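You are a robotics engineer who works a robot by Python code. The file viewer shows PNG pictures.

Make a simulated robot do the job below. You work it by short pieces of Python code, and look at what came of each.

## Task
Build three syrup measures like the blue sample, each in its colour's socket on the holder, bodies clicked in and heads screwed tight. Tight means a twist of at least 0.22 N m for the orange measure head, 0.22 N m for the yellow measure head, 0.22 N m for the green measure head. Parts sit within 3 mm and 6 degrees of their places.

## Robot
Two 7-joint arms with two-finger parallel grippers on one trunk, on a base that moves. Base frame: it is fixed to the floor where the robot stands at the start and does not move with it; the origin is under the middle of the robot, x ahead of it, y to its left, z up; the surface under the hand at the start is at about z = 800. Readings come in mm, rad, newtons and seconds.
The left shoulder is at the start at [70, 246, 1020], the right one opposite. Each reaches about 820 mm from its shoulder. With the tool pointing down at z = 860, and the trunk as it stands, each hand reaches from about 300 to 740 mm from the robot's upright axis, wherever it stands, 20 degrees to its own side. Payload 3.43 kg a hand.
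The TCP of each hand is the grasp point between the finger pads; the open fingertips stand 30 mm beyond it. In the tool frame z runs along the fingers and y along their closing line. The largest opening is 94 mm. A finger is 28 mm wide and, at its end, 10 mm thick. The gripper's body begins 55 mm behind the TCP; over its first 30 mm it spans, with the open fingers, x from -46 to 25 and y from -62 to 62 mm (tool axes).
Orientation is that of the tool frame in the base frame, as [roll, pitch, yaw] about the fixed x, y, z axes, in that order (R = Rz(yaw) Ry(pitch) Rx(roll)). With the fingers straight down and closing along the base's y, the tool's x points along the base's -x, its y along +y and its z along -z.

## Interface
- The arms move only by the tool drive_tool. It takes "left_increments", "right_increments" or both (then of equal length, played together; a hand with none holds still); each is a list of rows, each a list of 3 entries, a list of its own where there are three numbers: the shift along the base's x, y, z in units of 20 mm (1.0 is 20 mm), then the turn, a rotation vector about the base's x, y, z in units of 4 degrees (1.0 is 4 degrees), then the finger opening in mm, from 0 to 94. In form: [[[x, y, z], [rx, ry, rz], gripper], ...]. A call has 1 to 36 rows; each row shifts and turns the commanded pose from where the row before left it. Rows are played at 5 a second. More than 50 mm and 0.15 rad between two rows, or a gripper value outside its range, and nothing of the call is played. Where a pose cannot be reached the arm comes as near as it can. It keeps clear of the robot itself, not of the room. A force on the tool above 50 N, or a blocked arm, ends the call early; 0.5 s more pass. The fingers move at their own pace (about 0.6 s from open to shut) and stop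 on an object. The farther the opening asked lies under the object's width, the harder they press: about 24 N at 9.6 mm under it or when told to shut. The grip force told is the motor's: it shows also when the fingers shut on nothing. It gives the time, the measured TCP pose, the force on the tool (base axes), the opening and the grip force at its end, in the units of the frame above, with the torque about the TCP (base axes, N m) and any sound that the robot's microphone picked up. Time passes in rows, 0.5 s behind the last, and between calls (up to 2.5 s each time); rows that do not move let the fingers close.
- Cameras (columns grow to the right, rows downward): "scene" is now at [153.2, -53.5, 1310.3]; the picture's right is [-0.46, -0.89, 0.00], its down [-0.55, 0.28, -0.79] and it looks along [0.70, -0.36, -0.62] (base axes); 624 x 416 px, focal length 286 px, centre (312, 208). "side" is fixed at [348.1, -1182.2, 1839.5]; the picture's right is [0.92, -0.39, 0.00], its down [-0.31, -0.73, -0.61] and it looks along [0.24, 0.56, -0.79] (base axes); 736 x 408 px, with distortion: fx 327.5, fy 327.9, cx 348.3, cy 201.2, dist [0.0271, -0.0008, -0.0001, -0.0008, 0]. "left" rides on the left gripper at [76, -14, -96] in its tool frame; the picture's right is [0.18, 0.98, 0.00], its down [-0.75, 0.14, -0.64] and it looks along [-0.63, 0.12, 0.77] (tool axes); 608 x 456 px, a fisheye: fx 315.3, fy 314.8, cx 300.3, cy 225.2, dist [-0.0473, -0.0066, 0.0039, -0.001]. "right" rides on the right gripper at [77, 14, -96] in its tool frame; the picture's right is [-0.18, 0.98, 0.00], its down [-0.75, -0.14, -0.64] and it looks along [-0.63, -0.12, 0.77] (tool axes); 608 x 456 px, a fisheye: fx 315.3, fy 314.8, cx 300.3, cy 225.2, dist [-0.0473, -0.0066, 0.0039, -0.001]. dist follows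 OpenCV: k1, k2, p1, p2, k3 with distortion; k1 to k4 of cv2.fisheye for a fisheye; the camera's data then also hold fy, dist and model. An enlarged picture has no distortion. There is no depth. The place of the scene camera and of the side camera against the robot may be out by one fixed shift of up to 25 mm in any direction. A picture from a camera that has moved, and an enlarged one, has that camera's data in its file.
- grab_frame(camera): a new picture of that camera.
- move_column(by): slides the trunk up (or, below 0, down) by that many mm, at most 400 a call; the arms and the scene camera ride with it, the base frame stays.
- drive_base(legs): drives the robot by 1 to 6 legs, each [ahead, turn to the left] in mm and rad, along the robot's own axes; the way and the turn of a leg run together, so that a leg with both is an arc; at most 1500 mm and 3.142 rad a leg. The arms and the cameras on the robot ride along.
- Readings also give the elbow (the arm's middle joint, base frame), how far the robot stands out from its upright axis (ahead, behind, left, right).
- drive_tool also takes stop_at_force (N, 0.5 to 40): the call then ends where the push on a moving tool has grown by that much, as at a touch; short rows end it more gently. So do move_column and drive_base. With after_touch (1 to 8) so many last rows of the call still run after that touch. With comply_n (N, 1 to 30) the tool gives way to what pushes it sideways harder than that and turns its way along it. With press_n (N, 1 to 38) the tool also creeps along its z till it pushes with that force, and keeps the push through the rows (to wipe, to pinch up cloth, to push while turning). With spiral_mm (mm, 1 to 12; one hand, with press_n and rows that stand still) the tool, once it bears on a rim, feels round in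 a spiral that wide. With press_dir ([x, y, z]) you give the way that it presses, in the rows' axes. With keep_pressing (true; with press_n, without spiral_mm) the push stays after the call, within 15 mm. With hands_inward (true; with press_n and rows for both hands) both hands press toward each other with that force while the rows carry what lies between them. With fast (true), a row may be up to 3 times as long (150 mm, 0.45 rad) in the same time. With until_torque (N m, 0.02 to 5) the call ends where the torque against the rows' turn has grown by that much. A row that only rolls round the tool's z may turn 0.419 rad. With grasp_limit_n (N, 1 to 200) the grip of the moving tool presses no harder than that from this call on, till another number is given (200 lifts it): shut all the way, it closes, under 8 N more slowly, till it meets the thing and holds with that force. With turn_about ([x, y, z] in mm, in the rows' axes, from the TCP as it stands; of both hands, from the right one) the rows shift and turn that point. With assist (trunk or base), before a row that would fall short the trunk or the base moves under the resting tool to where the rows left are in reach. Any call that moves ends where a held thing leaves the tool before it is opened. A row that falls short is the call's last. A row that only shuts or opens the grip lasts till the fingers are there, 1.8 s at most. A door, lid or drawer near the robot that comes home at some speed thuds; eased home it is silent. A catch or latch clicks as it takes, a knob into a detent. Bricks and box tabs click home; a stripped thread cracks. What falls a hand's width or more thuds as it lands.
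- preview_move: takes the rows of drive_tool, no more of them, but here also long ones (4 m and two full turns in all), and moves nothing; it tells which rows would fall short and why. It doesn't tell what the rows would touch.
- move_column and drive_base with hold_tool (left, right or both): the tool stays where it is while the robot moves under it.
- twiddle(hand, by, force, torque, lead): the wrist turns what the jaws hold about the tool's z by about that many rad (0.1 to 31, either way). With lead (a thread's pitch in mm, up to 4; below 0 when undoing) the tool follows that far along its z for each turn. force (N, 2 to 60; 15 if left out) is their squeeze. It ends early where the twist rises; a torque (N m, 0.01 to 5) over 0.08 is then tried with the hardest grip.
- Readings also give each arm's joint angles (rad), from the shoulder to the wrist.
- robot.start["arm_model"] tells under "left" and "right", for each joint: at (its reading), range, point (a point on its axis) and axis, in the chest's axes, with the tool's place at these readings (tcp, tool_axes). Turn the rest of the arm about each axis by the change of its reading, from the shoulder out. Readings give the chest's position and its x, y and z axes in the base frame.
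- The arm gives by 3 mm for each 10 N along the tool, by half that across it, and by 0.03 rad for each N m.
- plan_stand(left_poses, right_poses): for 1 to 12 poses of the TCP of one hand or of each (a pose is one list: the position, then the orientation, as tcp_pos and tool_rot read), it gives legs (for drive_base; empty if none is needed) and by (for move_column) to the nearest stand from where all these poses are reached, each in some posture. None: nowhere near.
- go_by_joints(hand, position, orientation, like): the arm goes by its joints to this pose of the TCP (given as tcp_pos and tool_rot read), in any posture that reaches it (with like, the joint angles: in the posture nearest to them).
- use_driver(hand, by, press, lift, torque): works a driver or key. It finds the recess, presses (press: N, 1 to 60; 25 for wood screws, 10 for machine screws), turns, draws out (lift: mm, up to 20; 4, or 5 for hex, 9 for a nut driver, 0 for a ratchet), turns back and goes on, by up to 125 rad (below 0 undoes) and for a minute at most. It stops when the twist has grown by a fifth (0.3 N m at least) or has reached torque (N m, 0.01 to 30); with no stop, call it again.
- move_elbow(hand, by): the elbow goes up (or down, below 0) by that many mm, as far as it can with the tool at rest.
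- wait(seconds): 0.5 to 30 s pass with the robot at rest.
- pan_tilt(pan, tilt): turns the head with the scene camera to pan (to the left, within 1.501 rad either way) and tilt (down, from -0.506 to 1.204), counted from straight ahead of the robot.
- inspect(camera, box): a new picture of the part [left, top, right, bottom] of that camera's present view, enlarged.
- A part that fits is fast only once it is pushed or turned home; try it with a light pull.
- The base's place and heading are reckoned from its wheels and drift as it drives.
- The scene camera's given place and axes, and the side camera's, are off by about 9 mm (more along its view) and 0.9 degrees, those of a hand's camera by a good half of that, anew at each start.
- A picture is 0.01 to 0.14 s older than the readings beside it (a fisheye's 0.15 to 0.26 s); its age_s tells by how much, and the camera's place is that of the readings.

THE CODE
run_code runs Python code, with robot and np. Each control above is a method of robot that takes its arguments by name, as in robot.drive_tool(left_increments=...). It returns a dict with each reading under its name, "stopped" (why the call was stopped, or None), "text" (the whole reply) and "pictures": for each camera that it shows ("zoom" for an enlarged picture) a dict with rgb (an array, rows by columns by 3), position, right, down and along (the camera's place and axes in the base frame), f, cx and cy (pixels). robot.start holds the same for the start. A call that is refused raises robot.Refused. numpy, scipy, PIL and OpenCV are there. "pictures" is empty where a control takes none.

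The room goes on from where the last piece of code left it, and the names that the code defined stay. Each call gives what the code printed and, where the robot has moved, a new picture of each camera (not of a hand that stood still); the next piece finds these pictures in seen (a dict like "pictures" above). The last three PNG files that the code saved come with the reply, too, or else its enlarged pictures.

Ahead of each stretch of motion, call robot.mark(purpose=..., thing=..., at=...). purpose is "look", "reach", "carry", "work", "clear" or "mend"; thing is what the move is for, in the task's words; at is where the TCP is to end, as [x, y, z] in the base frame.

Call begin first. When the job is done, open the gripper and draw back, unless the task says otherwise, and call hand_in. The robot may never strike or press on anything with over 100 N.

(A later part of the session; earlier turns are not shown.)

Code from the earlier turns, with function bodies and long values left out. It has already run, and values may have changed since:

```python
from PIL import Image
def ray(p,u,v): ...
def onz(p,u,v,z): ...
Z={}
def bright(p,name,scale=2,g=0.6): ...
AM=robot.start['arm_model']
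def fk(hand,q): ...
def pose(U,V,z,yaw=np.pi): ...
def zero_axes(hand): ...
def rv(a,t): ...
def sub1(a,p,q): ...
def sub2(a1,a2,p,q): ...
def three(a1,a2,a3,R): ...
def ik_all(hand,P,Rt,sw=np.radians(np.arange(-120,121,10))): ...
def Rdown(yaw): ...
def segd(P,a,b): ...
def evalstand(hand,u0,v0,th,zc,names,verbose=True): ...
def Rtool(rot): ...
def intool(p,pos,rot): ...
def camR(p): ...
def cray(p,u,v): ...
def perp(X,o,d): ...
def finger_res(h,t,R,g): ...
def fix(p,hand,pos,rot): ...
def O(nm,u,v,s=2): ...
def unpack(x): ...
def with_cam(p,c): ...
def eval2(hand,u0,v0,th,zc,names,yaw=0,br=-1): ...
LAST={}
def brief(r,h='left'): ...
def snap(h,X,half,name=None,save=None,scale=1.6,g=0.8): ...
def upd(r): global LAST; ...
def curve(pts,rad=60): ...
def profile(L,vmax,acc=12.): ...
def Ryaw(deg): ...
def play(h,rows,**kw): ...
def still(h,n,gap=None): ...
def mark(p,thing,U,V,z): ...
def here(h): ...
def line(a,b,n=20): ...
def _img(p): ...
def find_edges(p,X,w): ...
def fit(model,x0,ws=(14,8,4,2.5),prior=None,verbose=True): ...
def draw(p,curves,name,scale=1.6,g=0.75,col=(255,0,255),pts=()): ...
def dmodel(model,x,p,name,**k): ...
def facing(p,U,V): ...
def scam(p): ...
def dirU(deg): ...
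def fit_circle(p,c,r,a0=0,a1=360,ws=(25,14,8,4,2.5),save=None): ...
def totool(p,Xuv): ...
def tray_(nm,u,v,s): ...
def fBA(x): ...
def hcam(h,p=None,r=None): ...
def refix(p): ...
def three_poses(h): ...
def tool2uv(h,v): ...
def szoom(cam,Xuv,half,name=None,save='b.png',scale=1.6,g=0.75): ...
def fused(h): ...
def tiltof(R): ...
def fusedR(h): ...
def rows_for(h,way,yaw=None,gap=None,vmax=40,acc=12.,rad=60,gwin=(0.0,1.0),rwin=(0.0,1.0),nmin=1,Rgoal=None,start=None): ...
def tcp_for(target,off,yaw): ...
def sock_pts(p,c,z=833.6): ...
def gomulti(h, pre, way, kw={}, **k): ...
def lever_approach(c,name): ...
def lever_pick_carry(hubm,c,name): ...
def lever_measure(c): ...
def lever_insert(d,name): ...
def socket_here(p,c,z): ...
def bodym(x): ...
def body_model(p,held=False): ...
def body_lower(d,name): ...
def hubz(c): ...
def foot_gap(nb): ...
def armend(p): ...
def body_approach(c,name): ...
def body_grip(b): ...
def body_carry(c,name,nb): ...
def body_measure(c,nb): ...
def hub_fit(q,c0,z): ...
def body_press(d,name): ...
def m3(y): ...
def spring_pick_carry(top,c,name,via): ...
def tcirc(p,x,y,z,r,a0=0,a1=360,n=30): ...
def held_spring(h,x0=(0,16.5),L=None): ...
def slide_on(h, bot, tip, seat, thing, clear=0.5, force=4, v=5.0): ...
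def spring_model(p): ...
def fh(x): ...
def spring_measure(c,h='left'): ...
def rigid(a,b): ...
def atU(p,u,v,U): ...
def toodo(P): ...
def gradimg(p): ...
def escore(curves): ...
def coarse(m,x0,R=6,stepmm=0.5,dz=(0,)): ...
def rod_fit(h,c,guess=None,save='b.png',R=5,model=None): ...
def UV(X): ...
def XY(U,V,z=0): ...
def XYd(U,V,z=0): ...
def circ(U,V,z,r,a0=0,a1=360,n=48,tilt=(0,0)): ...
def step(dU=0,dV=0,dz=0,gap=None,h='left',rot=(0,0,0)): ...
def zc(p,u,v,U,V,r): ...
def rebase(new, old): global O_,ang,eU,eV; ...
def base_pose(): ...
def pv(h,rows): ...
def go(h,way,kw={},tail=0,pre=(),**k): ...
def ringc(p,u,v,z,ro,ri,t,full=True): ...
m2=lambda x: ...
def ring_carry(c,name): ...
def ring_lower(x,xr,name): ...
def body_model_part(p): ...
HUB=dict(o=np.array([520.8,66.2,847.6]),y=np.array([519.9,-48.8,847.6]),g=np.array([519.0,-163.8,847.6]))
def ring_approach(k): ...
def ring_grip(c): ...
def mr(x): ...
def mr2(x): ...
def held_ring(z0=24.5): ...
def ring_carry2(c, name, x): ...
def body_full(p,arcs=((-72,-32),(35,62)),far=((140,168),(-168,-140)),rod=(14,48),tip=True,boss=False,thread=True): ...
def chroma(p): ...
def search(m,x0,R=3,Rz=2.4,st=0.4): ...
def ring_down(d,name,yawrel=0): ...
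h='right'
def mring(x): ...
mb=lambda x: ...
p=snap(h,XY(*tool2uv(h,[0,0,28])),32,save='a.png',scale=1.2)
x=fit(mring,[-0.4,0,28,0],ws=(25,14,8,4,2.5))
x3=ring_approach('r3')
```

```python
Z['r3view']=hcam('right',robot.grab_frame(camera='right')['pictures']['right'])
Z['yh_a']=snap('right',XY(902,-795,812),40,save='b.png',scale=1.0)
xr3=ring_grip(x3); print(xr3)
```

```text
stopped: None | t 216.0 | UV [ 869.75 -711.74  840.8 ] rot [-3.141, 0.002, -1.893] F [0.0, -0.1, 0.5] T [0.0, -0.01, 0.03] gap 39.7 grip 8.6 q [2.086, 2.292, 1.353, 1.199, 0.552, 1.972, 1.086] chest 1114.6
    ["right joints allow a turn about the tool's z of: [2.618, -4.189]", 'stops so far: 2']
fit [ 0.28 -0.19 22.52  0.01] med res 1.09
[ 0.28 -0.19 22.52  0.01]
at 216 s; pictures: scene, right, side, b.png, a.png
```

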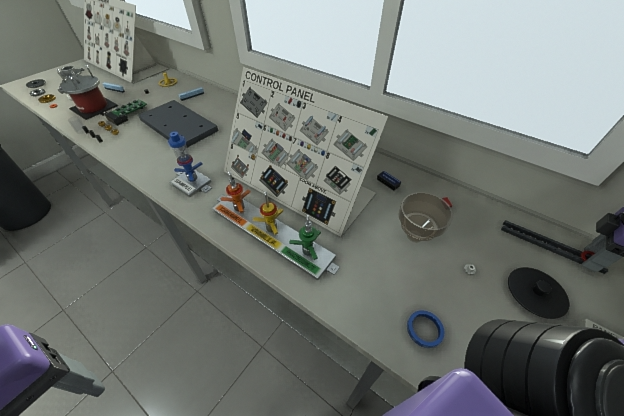

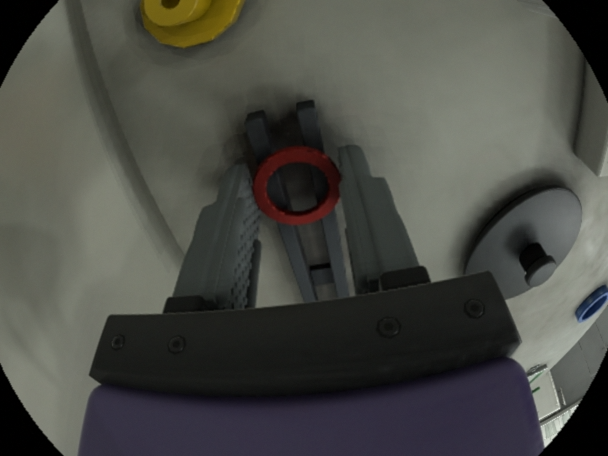

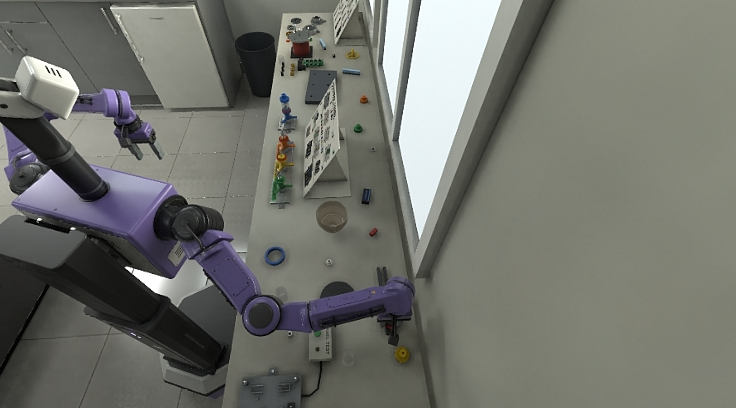

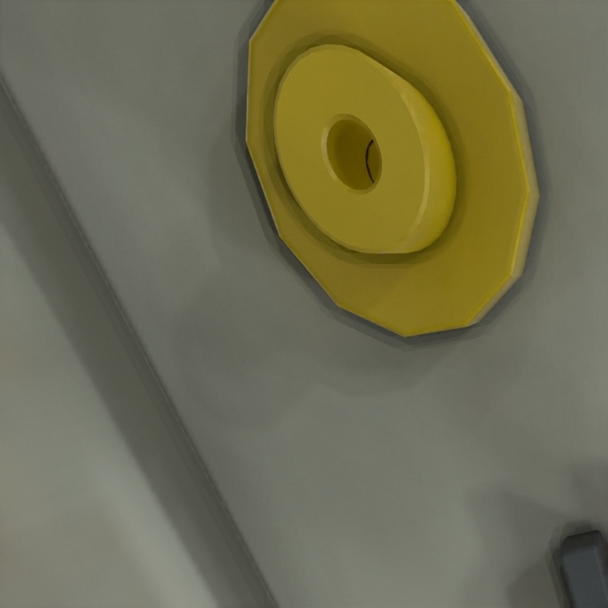

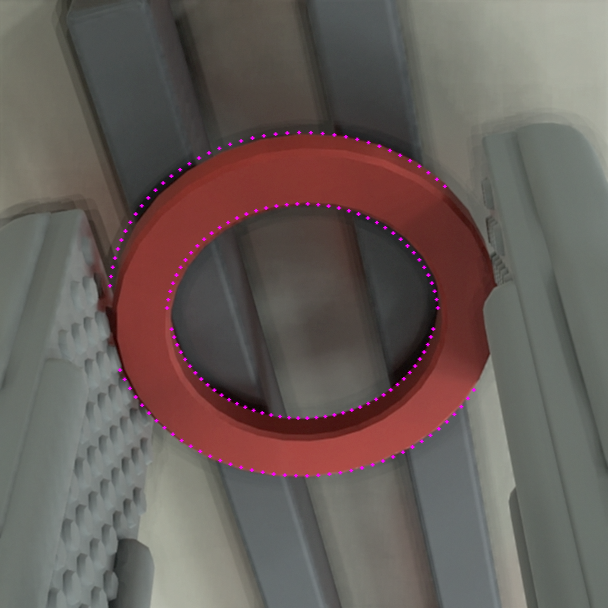

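```python
def held_ring2(z0=25):
    h='right'; c=tool2uv(h,[0,0,z0]); p0=snap(h,XY(*c),30); p=chroma(p0)
    def m(x):
        def T(r,dz,a0,a1,n=24):
            t=np.radians(np.linspace(a0,a1,n)); Q=np.stack([x[0]+r*np.cos(t),x[1]+r*np.sin(t),x[2]+dz+x[3]*r*np.cos(t)],1); return (p,p['tcp']+Q@Rtool(p['rot']).T)
        return [T(20.03,3.0,-70,55,40),T(13.97,0.3,-70,92,40),T(13.97,3.0,110,272,40),T(20.03,0.3,125,265,40)]
    x=fit(m,[0,0,z0,0],ws=(14,8,4,2.5),prior=lambda x:[x[3]/0.02]); return x,dmodel(m,x,p,None,scale=1.3)
xr3,im=held_ring2(25.3); Image.fromarray(im).save('a.png')
```

```text
fit [-0.29  0.16 23.24  0.  ] med res 1.15
at 216 s; pictures: a.png
```

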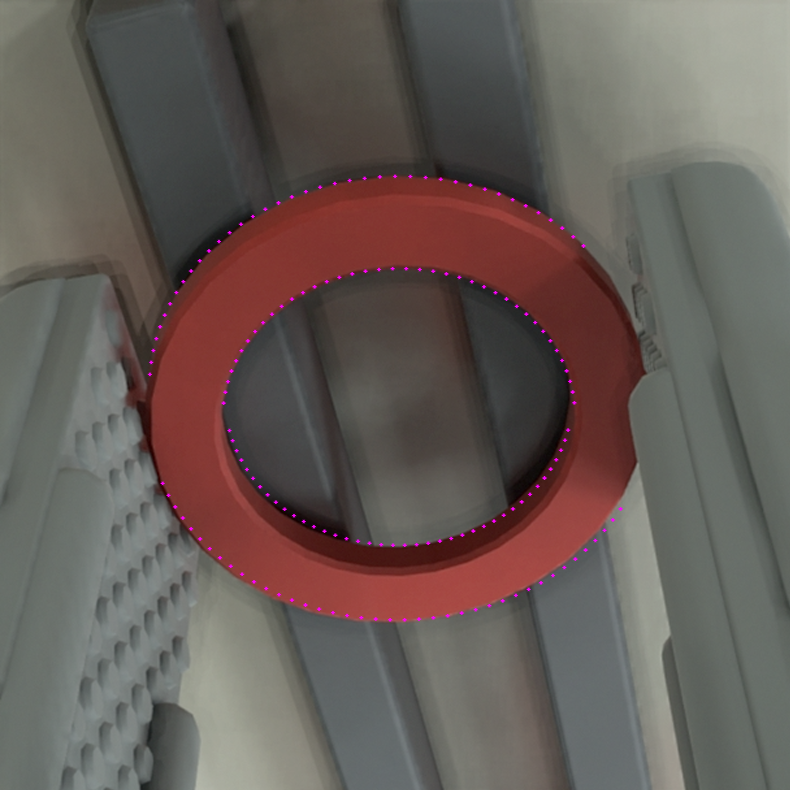

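```python
def held_ring2(z0=25,x0=None,use_chroma=True):
    h='right'; c=tool2uv(h,[0,0,z0]); p0=snap(h,XY(*c),30); p=chroma(p0) if use_chroma else p0
    def m(x):
        def T(r,dz,a0,a1,n=24):
            t=np.radians(np.linspace(a0,a1,n)); Q=np.stack([x[0]+r*np.cos(t),x[1]+r*np.sin(t),x[2]+dz+x[3]*r*np.cos(t)+x[4]*r*np.sin(t)],1); return (p,p['tcp']+Q@Rtool(p['rot']).T)
        return [T(20.03,3.0,-70,55,40),T(13.97,0.3,-70,92,40),T(13.97,3.0,110,272,40),T(20.03,0.3,125,265,40)]
    x=fit(m,[0,0,z0,0,0] if x0 is None else x0,ws=(14,8,4,2.5)); return x,dmodel(m,x,p,None,scale=1.3)
xr3,im=held_ring2(23.5); Image.fromarray(im).save('a.png')
```

```text
fit [-0.66  0.01 23.78  0.01  0.05] med res 0.36
at 216 s; pictures: a.png
```

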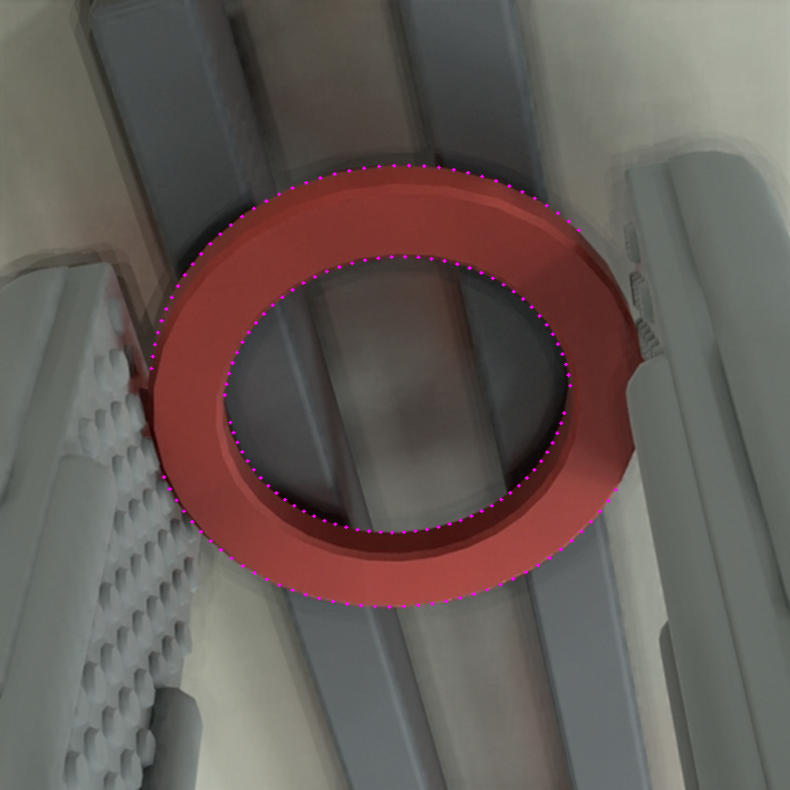

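```python
h='right'; x=xr3; YW=105
t=tcp_for(HUB['g']+[0,0,32+10+7],[x[0],x[1],x[2]+3.5],YW); P=here(h)
mark('carry','red ring',*(t-[0,0,12]))
go(h,[(P[0],P[1],950),(640,-400,990),(t[0]+3,t[1]-25,1003),(t[0],t[1],975),t],yaw=YW,vmax=42,rad=55,rwin=(0.2,0.8))
p=snap(h,XY(*(HUB['g']+[0,0,58])),46); pc=chroma(p)
m=body_full(pc,rod=(38,48),far=())
b=search(m,HUB['g']+[0,0,32],R=3); xg=fit(m,np.r_[b,0,0],ws=(6,4,2.5),prior=lambda x:[x[3]/0.02,x[4]/0.02])
dmodel(m,xg,pc,'a.png',scale=1.5)
xr3b,im=held_ring2(23.8,xr3); Image.fromarray(im).save('b.png')
print(totool(p,xg[:3]),np.degrees(xg[3:]))
```

```text
stopped: None | t 221.1 | UV [ 519.  -163.8  922.3] rot [-3.139, -0.002, -1.618] F [-0.4, -0.2, -0.3] T [0.03, -0.02, 0.01] gap 39.7 grip 8.7 q [2.039, 1.108, 1.044, 2.014, 1.206, 1.672, 2.857] chest 1111.1
    ["right joints allow a turn about the tool's z of: [0.175, -5.76]", 'stops so far: 2']
   elbow [ 645.11 -469.47 1168.3 ]
fit [ 516.79 -162.61  877.89   -0.      0.01] med res 0.47
fit [-0.61  0.04 23.62  0.    0.05] med res 0.39
[-1.82  1.93 44.4 ] [-0.05  0.49]
at 221 s; pictures: scene, right, side, a.png, b.png
```

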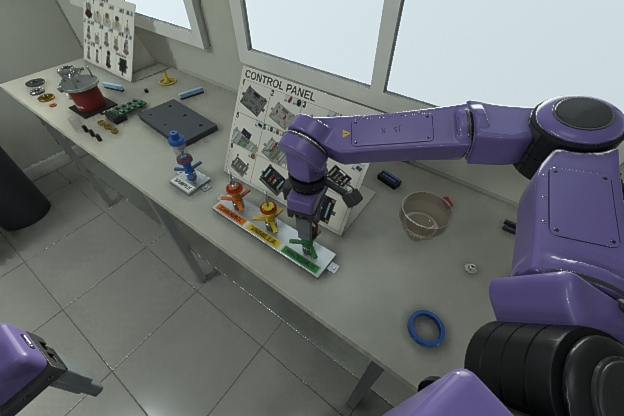

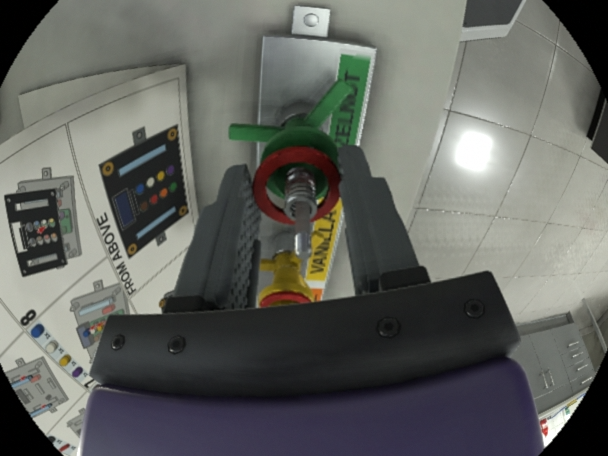

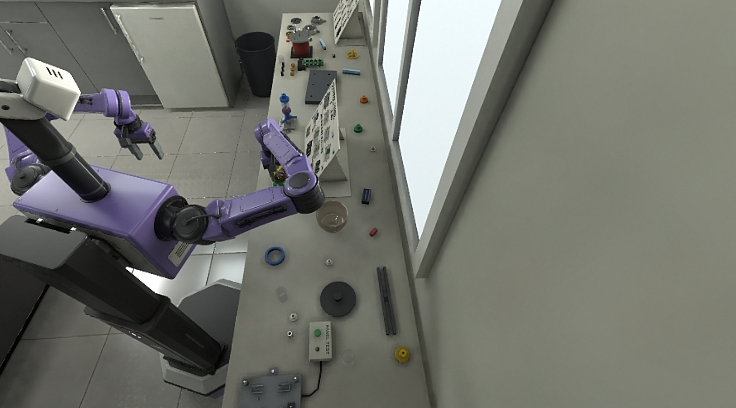

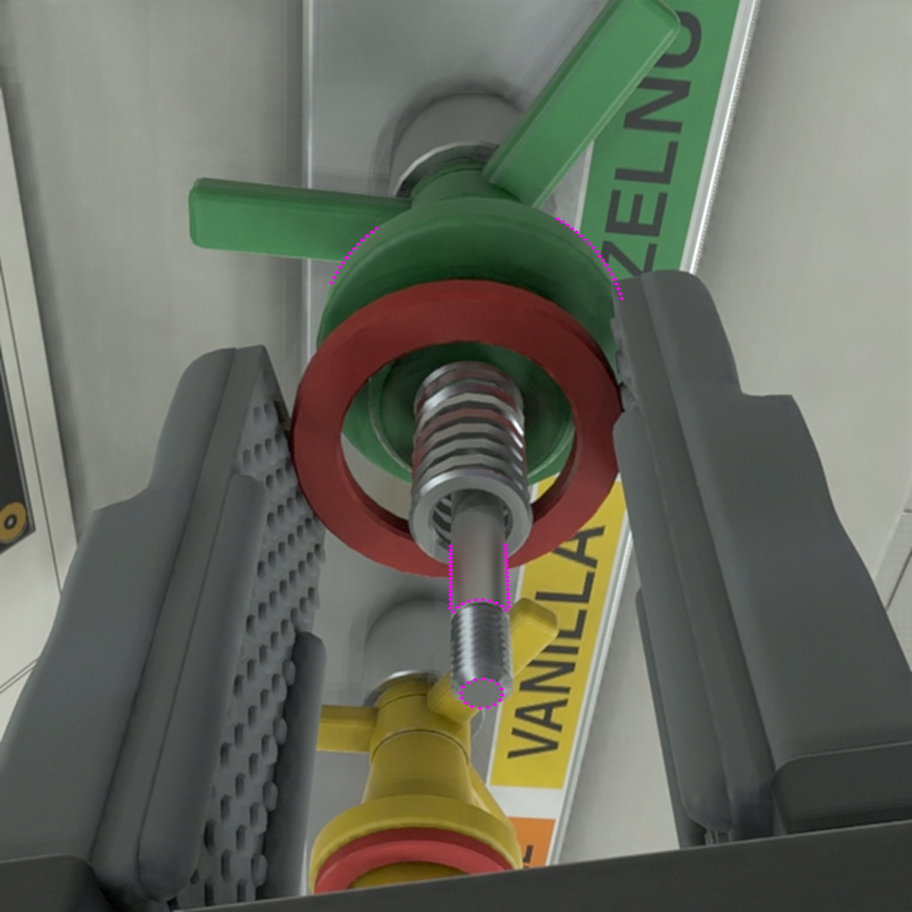

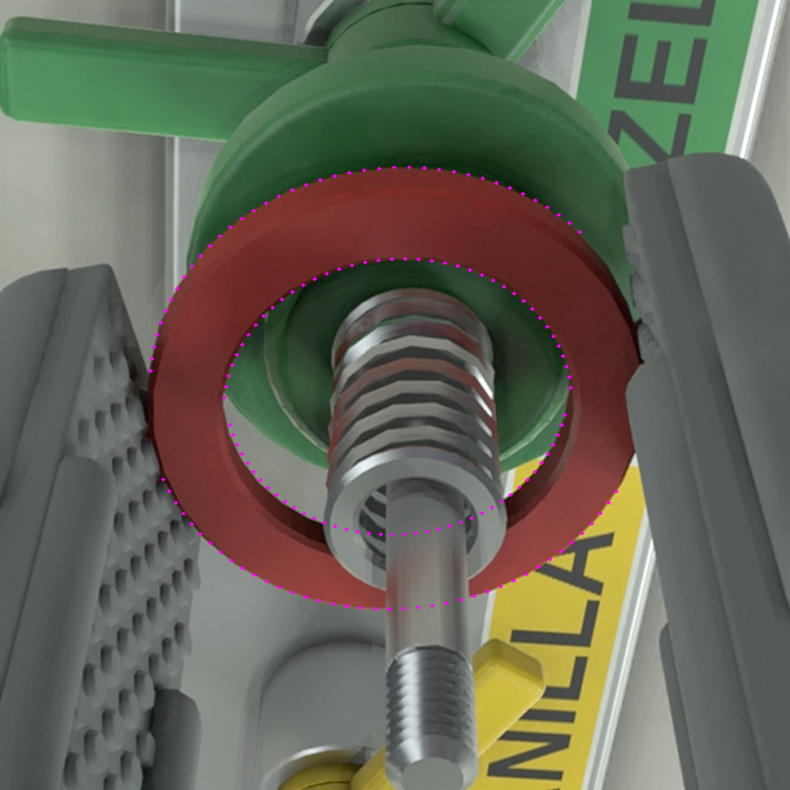

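```python
ctr=tool2uv(h,[xr3b[0],xr3b[1],xr3b[2]+2]); d=np.r_[xg[:2]+8*xg[3:]-ctr[:2],xg[2]+1.5-tool2uv(h,[0,0,31.3])[2]]; print(d)
ok=ring_down(d,'red ring'); print(ok)
xx,im=held_ring2(28); Image.fromarray(im).save('b.png')
```

```text
[ -2.09   0.71 -11.61]
stopped: stopped in row 5 (right hand): the force on the tool changed by as much as was asked; the commanded pose now lies on the row's line, as far along as the tool got | t 222.6 | UV [ 517.44 -164.51  917.3 ] rot [-3.139, -0.002, -1.618] F [-0.5, -0.4, 0.2] T [0.03, 0.01, 0.01] gap 39.7 grip 8.0 q [2.028, 1.103, 1.042, 2.016, 1.204, 1.658, 2.869] chest 1111.0
    ["right joints allow a turn about the tool's z of: [0.175, -5.934]", 'stops so far: 2', "stopped in row 5 (right hand): the force on the tool changed by as much as was asked; the commanded pose now lies on the row's line, as far along as the tool got"]
went [-1.56 -0.71 -5.  ] planned [ -2.09   0.71 -11.61]
False
fit [-0.54 -0.27 27.41  0.05 -0.28] med res 1.01
at 223 s; pictures: scene, right, side, a.png, b.png
```

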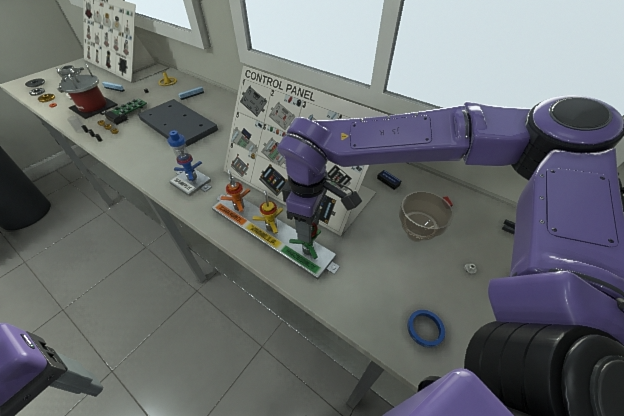

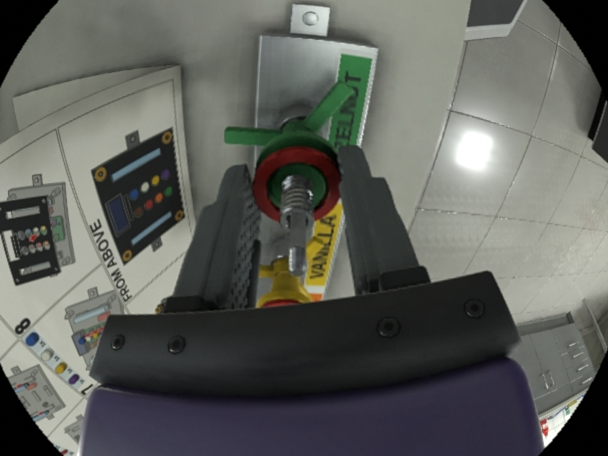

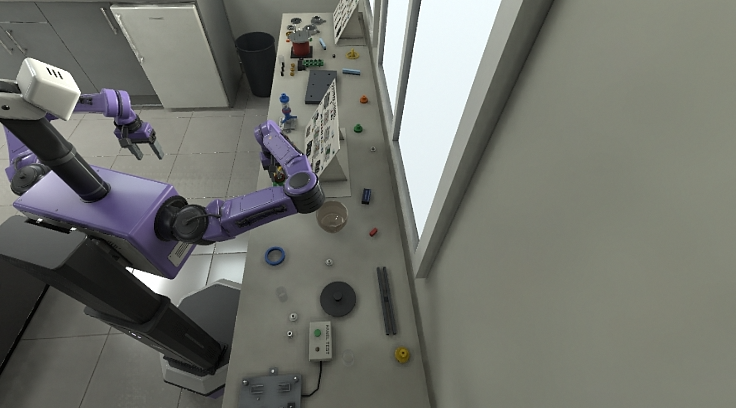

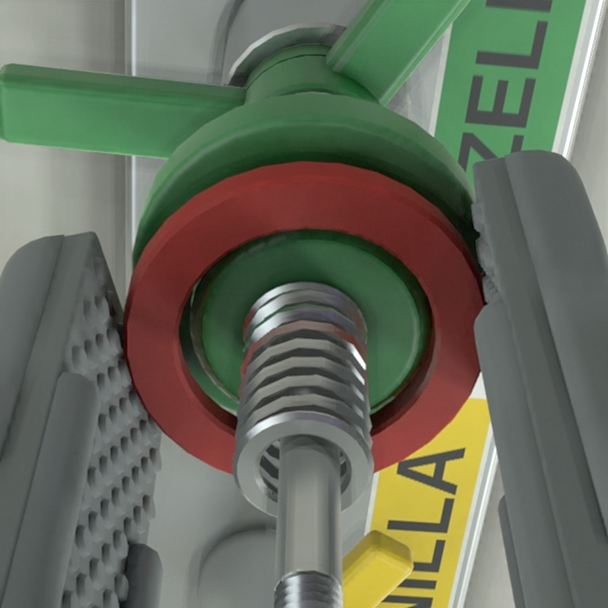

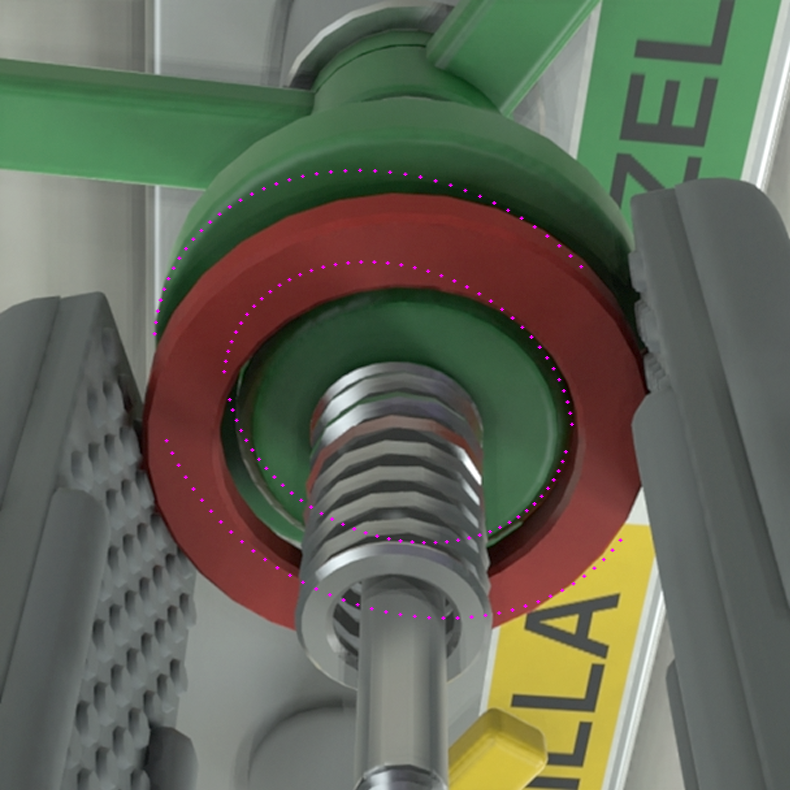

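```python
xx,im=held_ring2(23.6,xr3b); Image.fromarray(im).save('b.png')
p=snap(h,XY(*(HUB['g']+[0,0,58])),46); pc=chroma(p)
m=body_full(pc,rod=(38,48),far=())
b=search(m,xg[:3],R=3); xg2=fit(m,np.r_[b,0,0],ws=(6,4,2.5),prior=lambda x:[x[3]/0.02,x[4]/0.02])
print(totool(p,xg2[:3]),np.degrees(xg2[3:]))
p2=snap(h,XY(*tool2uv(h,[0,0,26])),20)
cv=[circ(xg2[0]+10*xg2[3],xg2[1]+10*xg2[4],xg2[2]+z_,r_) for z_,r_ in ((10.,11.5),(8.5,13.07))]
draw(p2,cv,'a.png',scale=1.6)
```

```text
fit [-0.76 -0.03 23.72  0.02  0.04] med res 0.70
fit [ 516.93 -161.3   874.55   -0.      0.09] med res 0.38
[-3.32 -0.24 42.74] [-0.03  5.11]
at 223 s; pictures: b.png, a.png
```

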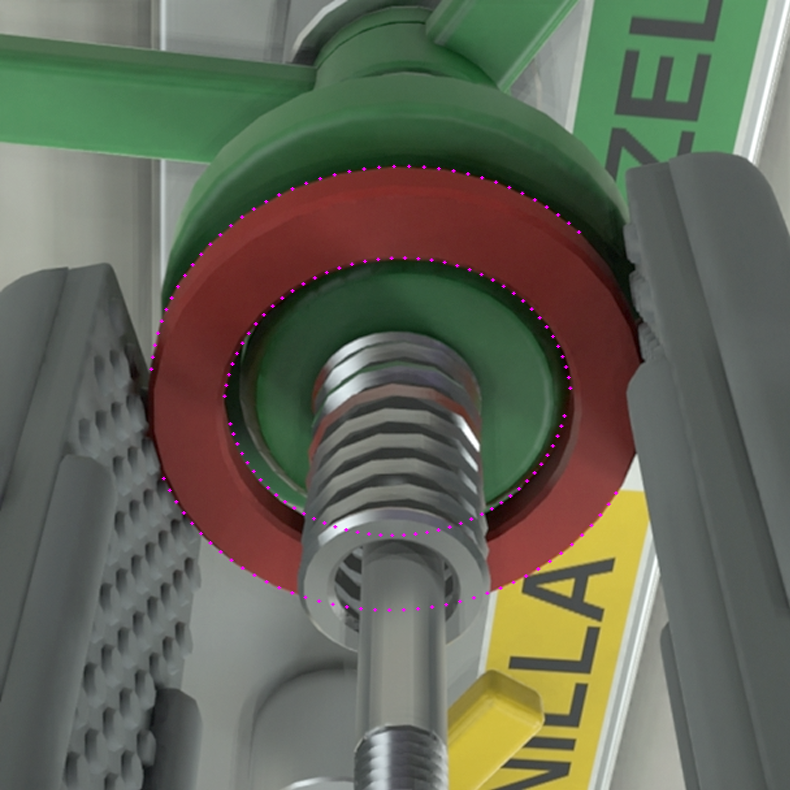

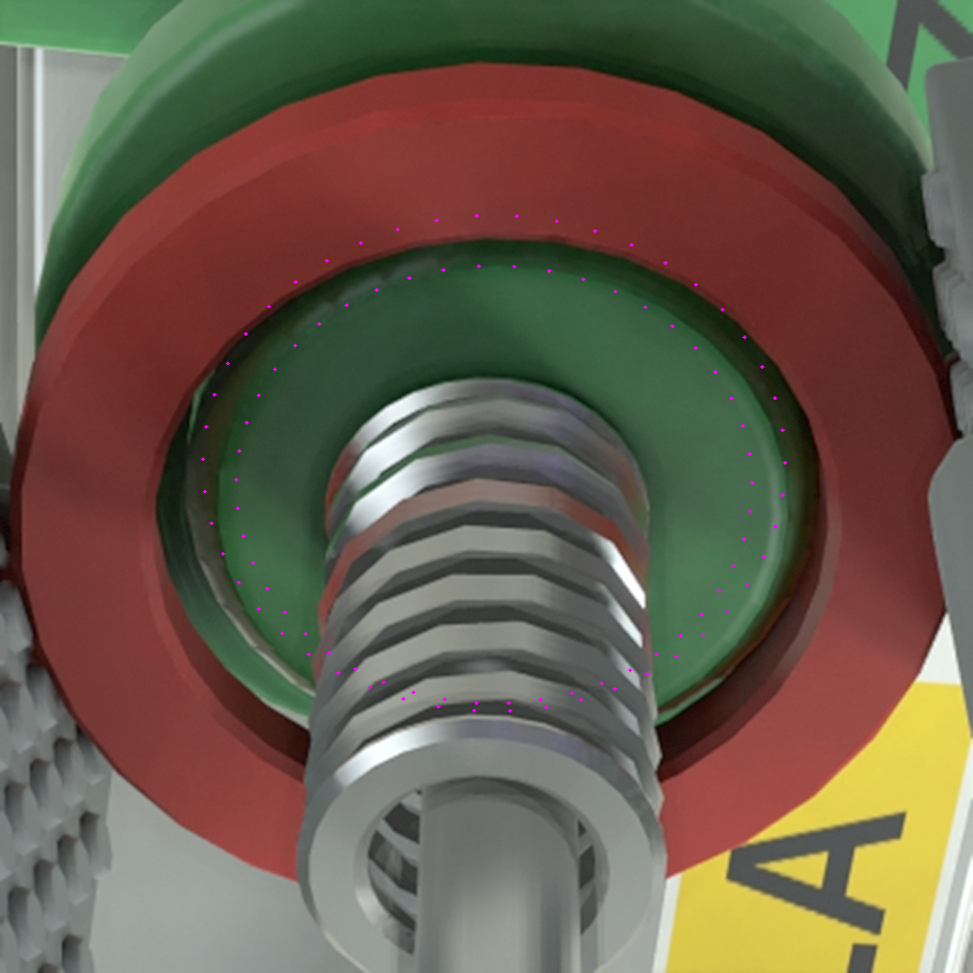

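```python
def ontool(p,u,v,z):
    o,d=ray(p,u,v); R=Rtool(p['rot']); o=R.T@(o-p['tcp']); d=R.T@d; return o+d*(z-o[2])/d[2]
def cfit(P):
    P=np.array(P)[:,:2]; A=np.c_[2*P,np.ones(len(P))]; s=np.linalg.lstsq(A,(P**2).sum(1),rcond=None)[0]; r=np.sqrt(s[2]+s[0]**2+s[1]**2); return s[:2],r,np.std(np.linalg.norm(P-s[:2],axis=1))
top=np.array([(222,500),(262,370),(400,277),(500,262),(640,300),(740,380),(783,490),(765,590),(240,590),(290,665)])/1.6
out=np.array([(188,480),(203,570),(258,660),(305,700),(660,722),(740,660),(790,590)])/1.6
for z in (26,27,28,29,30):
    print(z,cfit([ontool(p2,u,v,z) for u,v in top]),cfit([ontool(p2,u,v,z+1.5) for u,v in out]))
```

```text
26 (array([-0.89,  0.36]), np.float64(11.965153869145565), np.float64(0.12703308620985582)) (array([-1.62,  0.24]), np.float64(13.337891438003133), np.float64(0.05545025940190025))
27 (array([-1.54,  0.25]), np.float64(12.066084706774795), np.float64(0.12810466087893335)) (array([-2.27,  0.13]), np.float64(13.44899604625316), np.float64(0.055912159948689186))
28 (array([-2.18,  0.13]), np.float64(12.167015544404029), np.float64(0.12917623554801114)) (array([-2.91,  0.01]), np.float64(13.560100654503184), np.float64(0.056374060495477024))
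29 (array([-2.83,  0.01]), np.float64(12.267946382033262), np.float64(0.13024781021708706)) (array([-3.56, -0.11]), np.float64(13.67120526275321), np.float64(0.05683596104226437))
30 (array([-3.48, -0.1 ]), np.float64(12.368877219662494), np.float64(0.13131938488616415)) (array([-4.2 , -0.22]), np.float64(13.782309871003244), np.float64(0.05729786158905019))
at 223 s; pictures: none, as the robot has not moved
```

```python
P=here(h)
mark('carry','red ring',*(P+[-0.8,1.2,-5.5]))
r=play(h,[step(-0.8,1.2,0,h=h)]+[step(0,0,-1.35,h=h)]*4,stop_at_force=5)
print('went',here(h)-P)
xx,im=held_ring2(23.6,xr3b); Image.fromarray(im).save('a.png')
```

```text
stopped: None | t 223.9 | UV [ 517.37 -162.01  912.  ] rot [-3.139, -0.002, -1.618] F [0.3, -0.5, 0.3] T [0.0, 0.0, 0.0] gap 39.7 grip 8.8 q [2.016, 1.1, 1.04, 2.012, 1.201, 1.644, 2.878] chest 1111.0
    ["right joints allow a turn about the tool's z of: [0.175, -5.934]", 'stops so far: 2']
went [-0.07  2.5  -5.3 ]
fit [-0.2   0.11 22.84 -0.06  0.05] med res 0.86
at 224 s; pictures: scene, right, side, a.png
```

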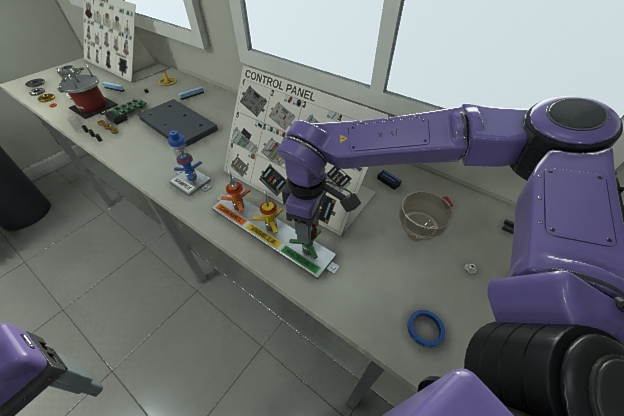

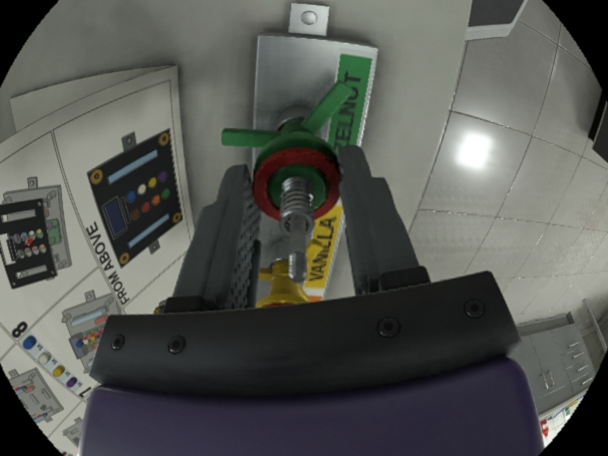

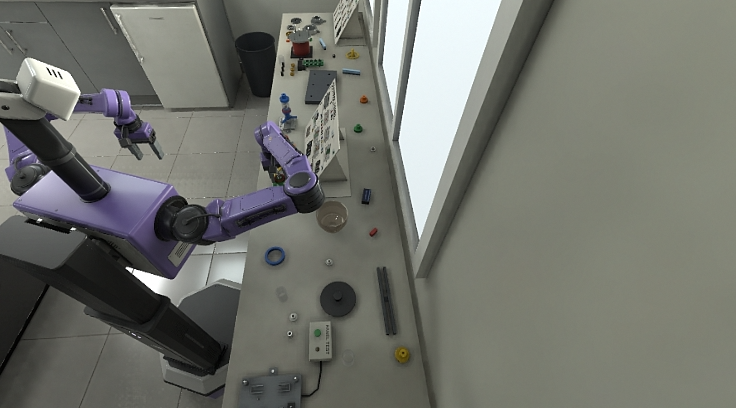

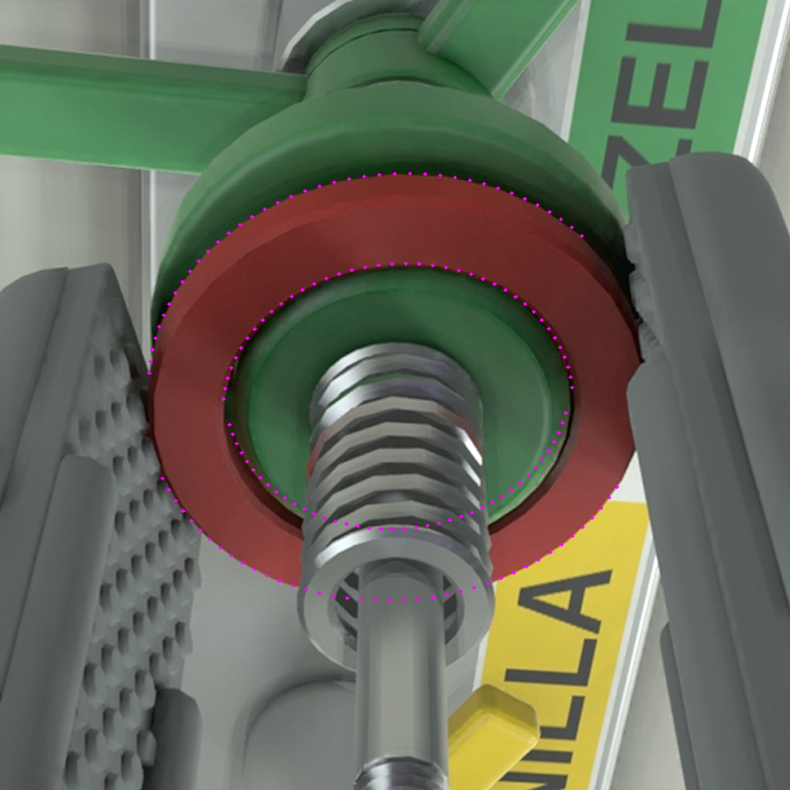

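```python
mark('clear','red ring',*(here(h)+[0,0,70]))
play(h,still(h,2,54))
xx,im=held_ring2(28,[-0.5,0,29,0,0]); p=snap(h,XY(*tool2uv(h,[0,0,28])),32,save='a.png',scale=1.3)
szoom('side',(575,-680,815),70,'sd1',save='b.png')
```

```text
stopped: None | t 224.8 | UV [ 517.44 -161.88  911.8 ] rot [-3.139, -0.002, -1.618] F [-0.3, 0.2, -0.6] T [-0.01, -0.01, 0.03] gap 54.2 grip 0.0 q [2.016, 1.098, 1.04, 2.012, 1.201, 1.644, 2.878] chest 1111.0
    ["right joints allow a turn about the tool's z of: [0.175, -5.934]", 'stops so far: 2']
fit [ 0.97  0.5  27.2  -0.01 -0.  ] med res 0.46
at 225 s; pictures: scene, right, side, a.png, b.png
```

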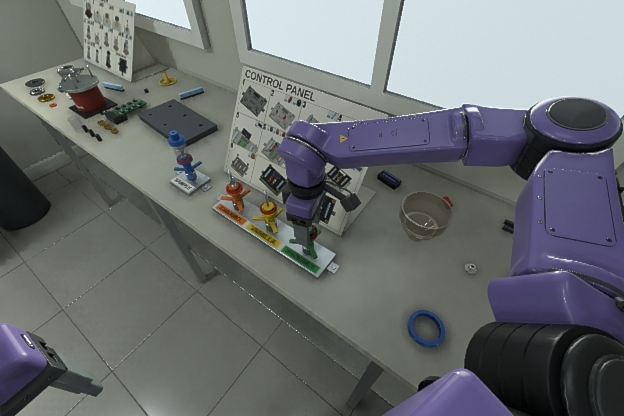

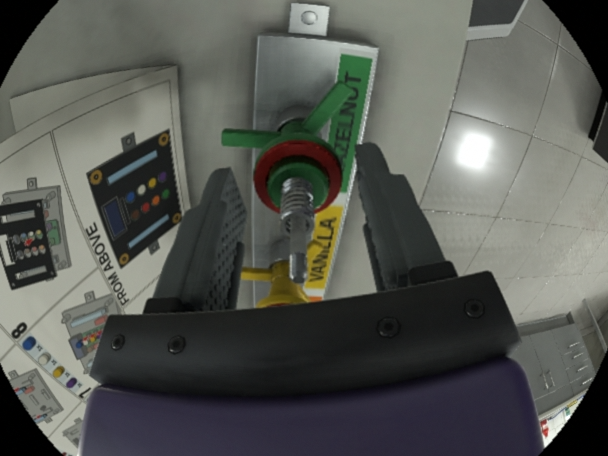

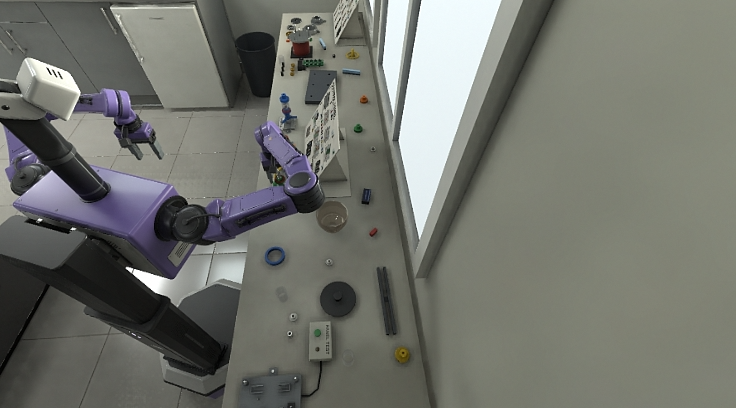

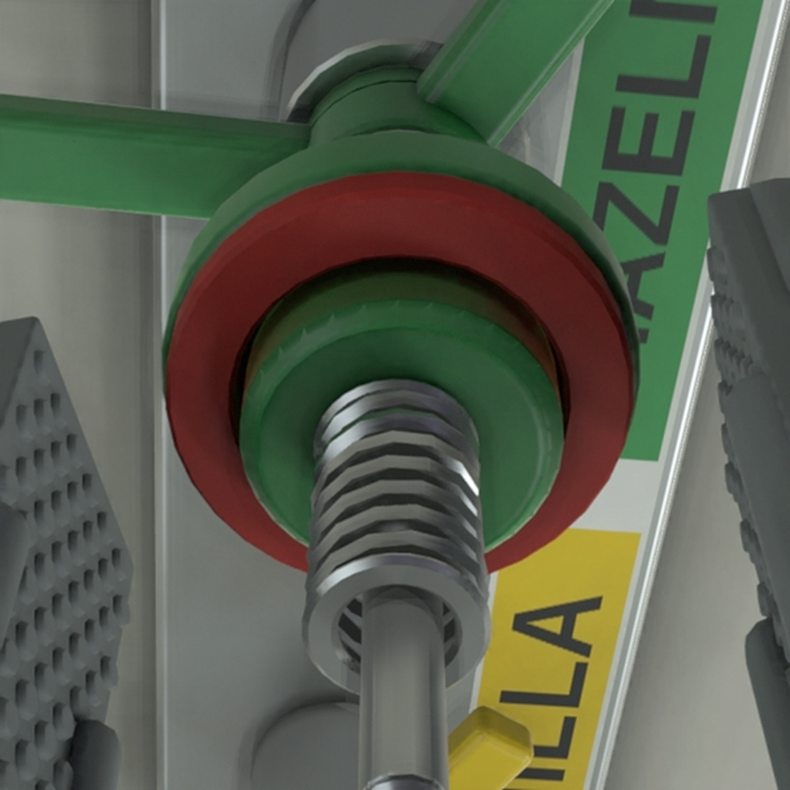

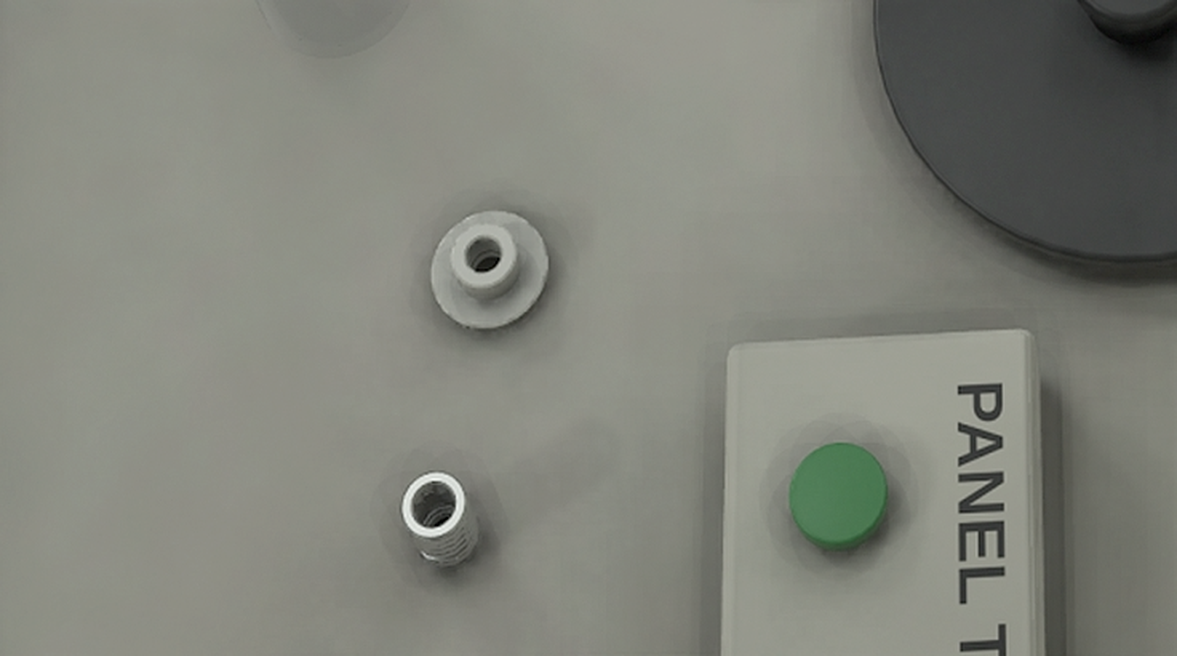

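```python
sd=Z['sd1']
print('spring top',UV(onz(sd,434/1.6,503/1.6,824)),'p2 top',UV(onz(sd,483/1.6,255/1.6,813)),'box corner',UV(onz(sd,728/1.6,345/1.6,835)))
p=szoom('side',(880,-760,815),70,'sd2',save='a.png',scale=1.2)
p=szoom('side',(690,-490,815),50,'sd3',save='b.png',scale=1.2)
print(base_pose(),UV(np.array(LAST['chest position'])),AM['right']['range'])
```

```text
spring top [ 544.61 -715.72  824.  ] p2 top [ 552.36 -661.92  813.  ] box corner [ 606.12 -692.61  835.  ]
(array([ 106.85, -494.21]), np.float64(69.56179412228369)) [ 108.33 -497.52 1111.  ] [[-1.15192, 2.96706], [-0.40143, 2.56563], [-2.56563, 2.56563], [0.03491, 2.51327], [-2.86234, 2.86234], [-2.86234, 2.86234], [-3.00197, 3.00197]]
at 225 s; pictures: a.png, b.png
```

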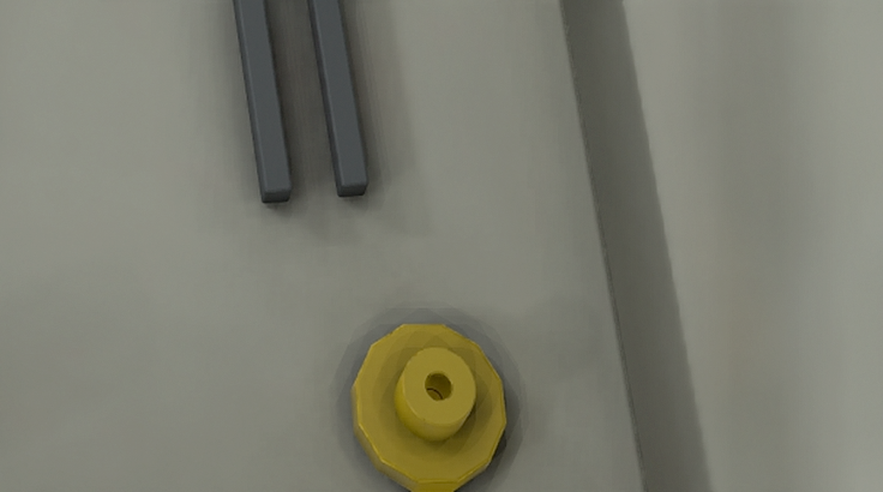

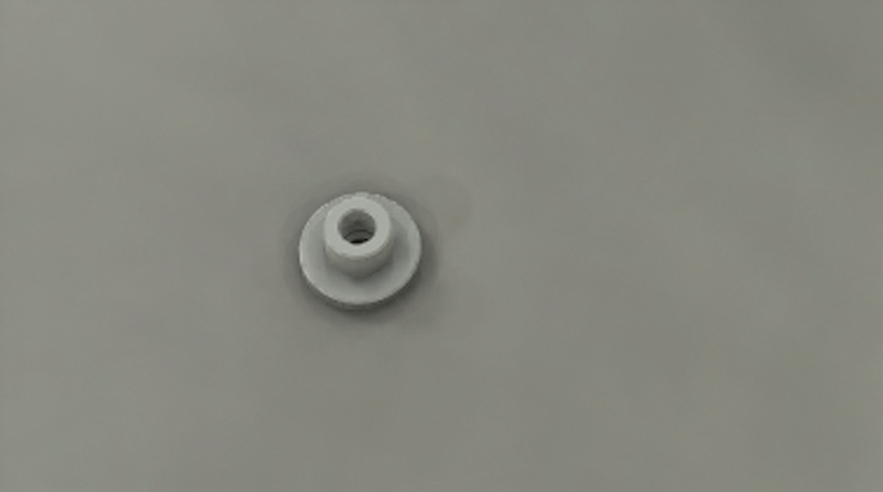

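```python
yh_h=UV(onz(Z['yh_a'],351,152,829)); yh_s=UV(onz(Z['sd2'],439/1.2,386/1.2,829)); print(yh_h,yh_s,yh_h-yh_s)
rv_=Z['r3view']; bright(rv_,'a.png',2,0.6)
off=yh_h-yh_s
p=szoom('side',(520,-160,880),60,'sd4',save='b.png',scale=1.2)
print('sp1',UV(onz(sd,434/1.6,503/1.6,824))+off,'p2',UV(onz(sd,483/1.6,255/1.6,813))+off,'p1',UV(onz(Z['sd3'],356/1.2,226/1.2,813))+off)
```

```text
[ 892.58 -804.44  829.  ] [ 869.96 -799.09  829.  ] [22.62 -5.35  0.  ]
sp1 [ 567.23 -721.07  824.  ] p2 [ 574.98 -667.27  813.  ] p1 [ 695.5  -488.34  813.  ]
at 225 s; pictures: a.png, b.png
```

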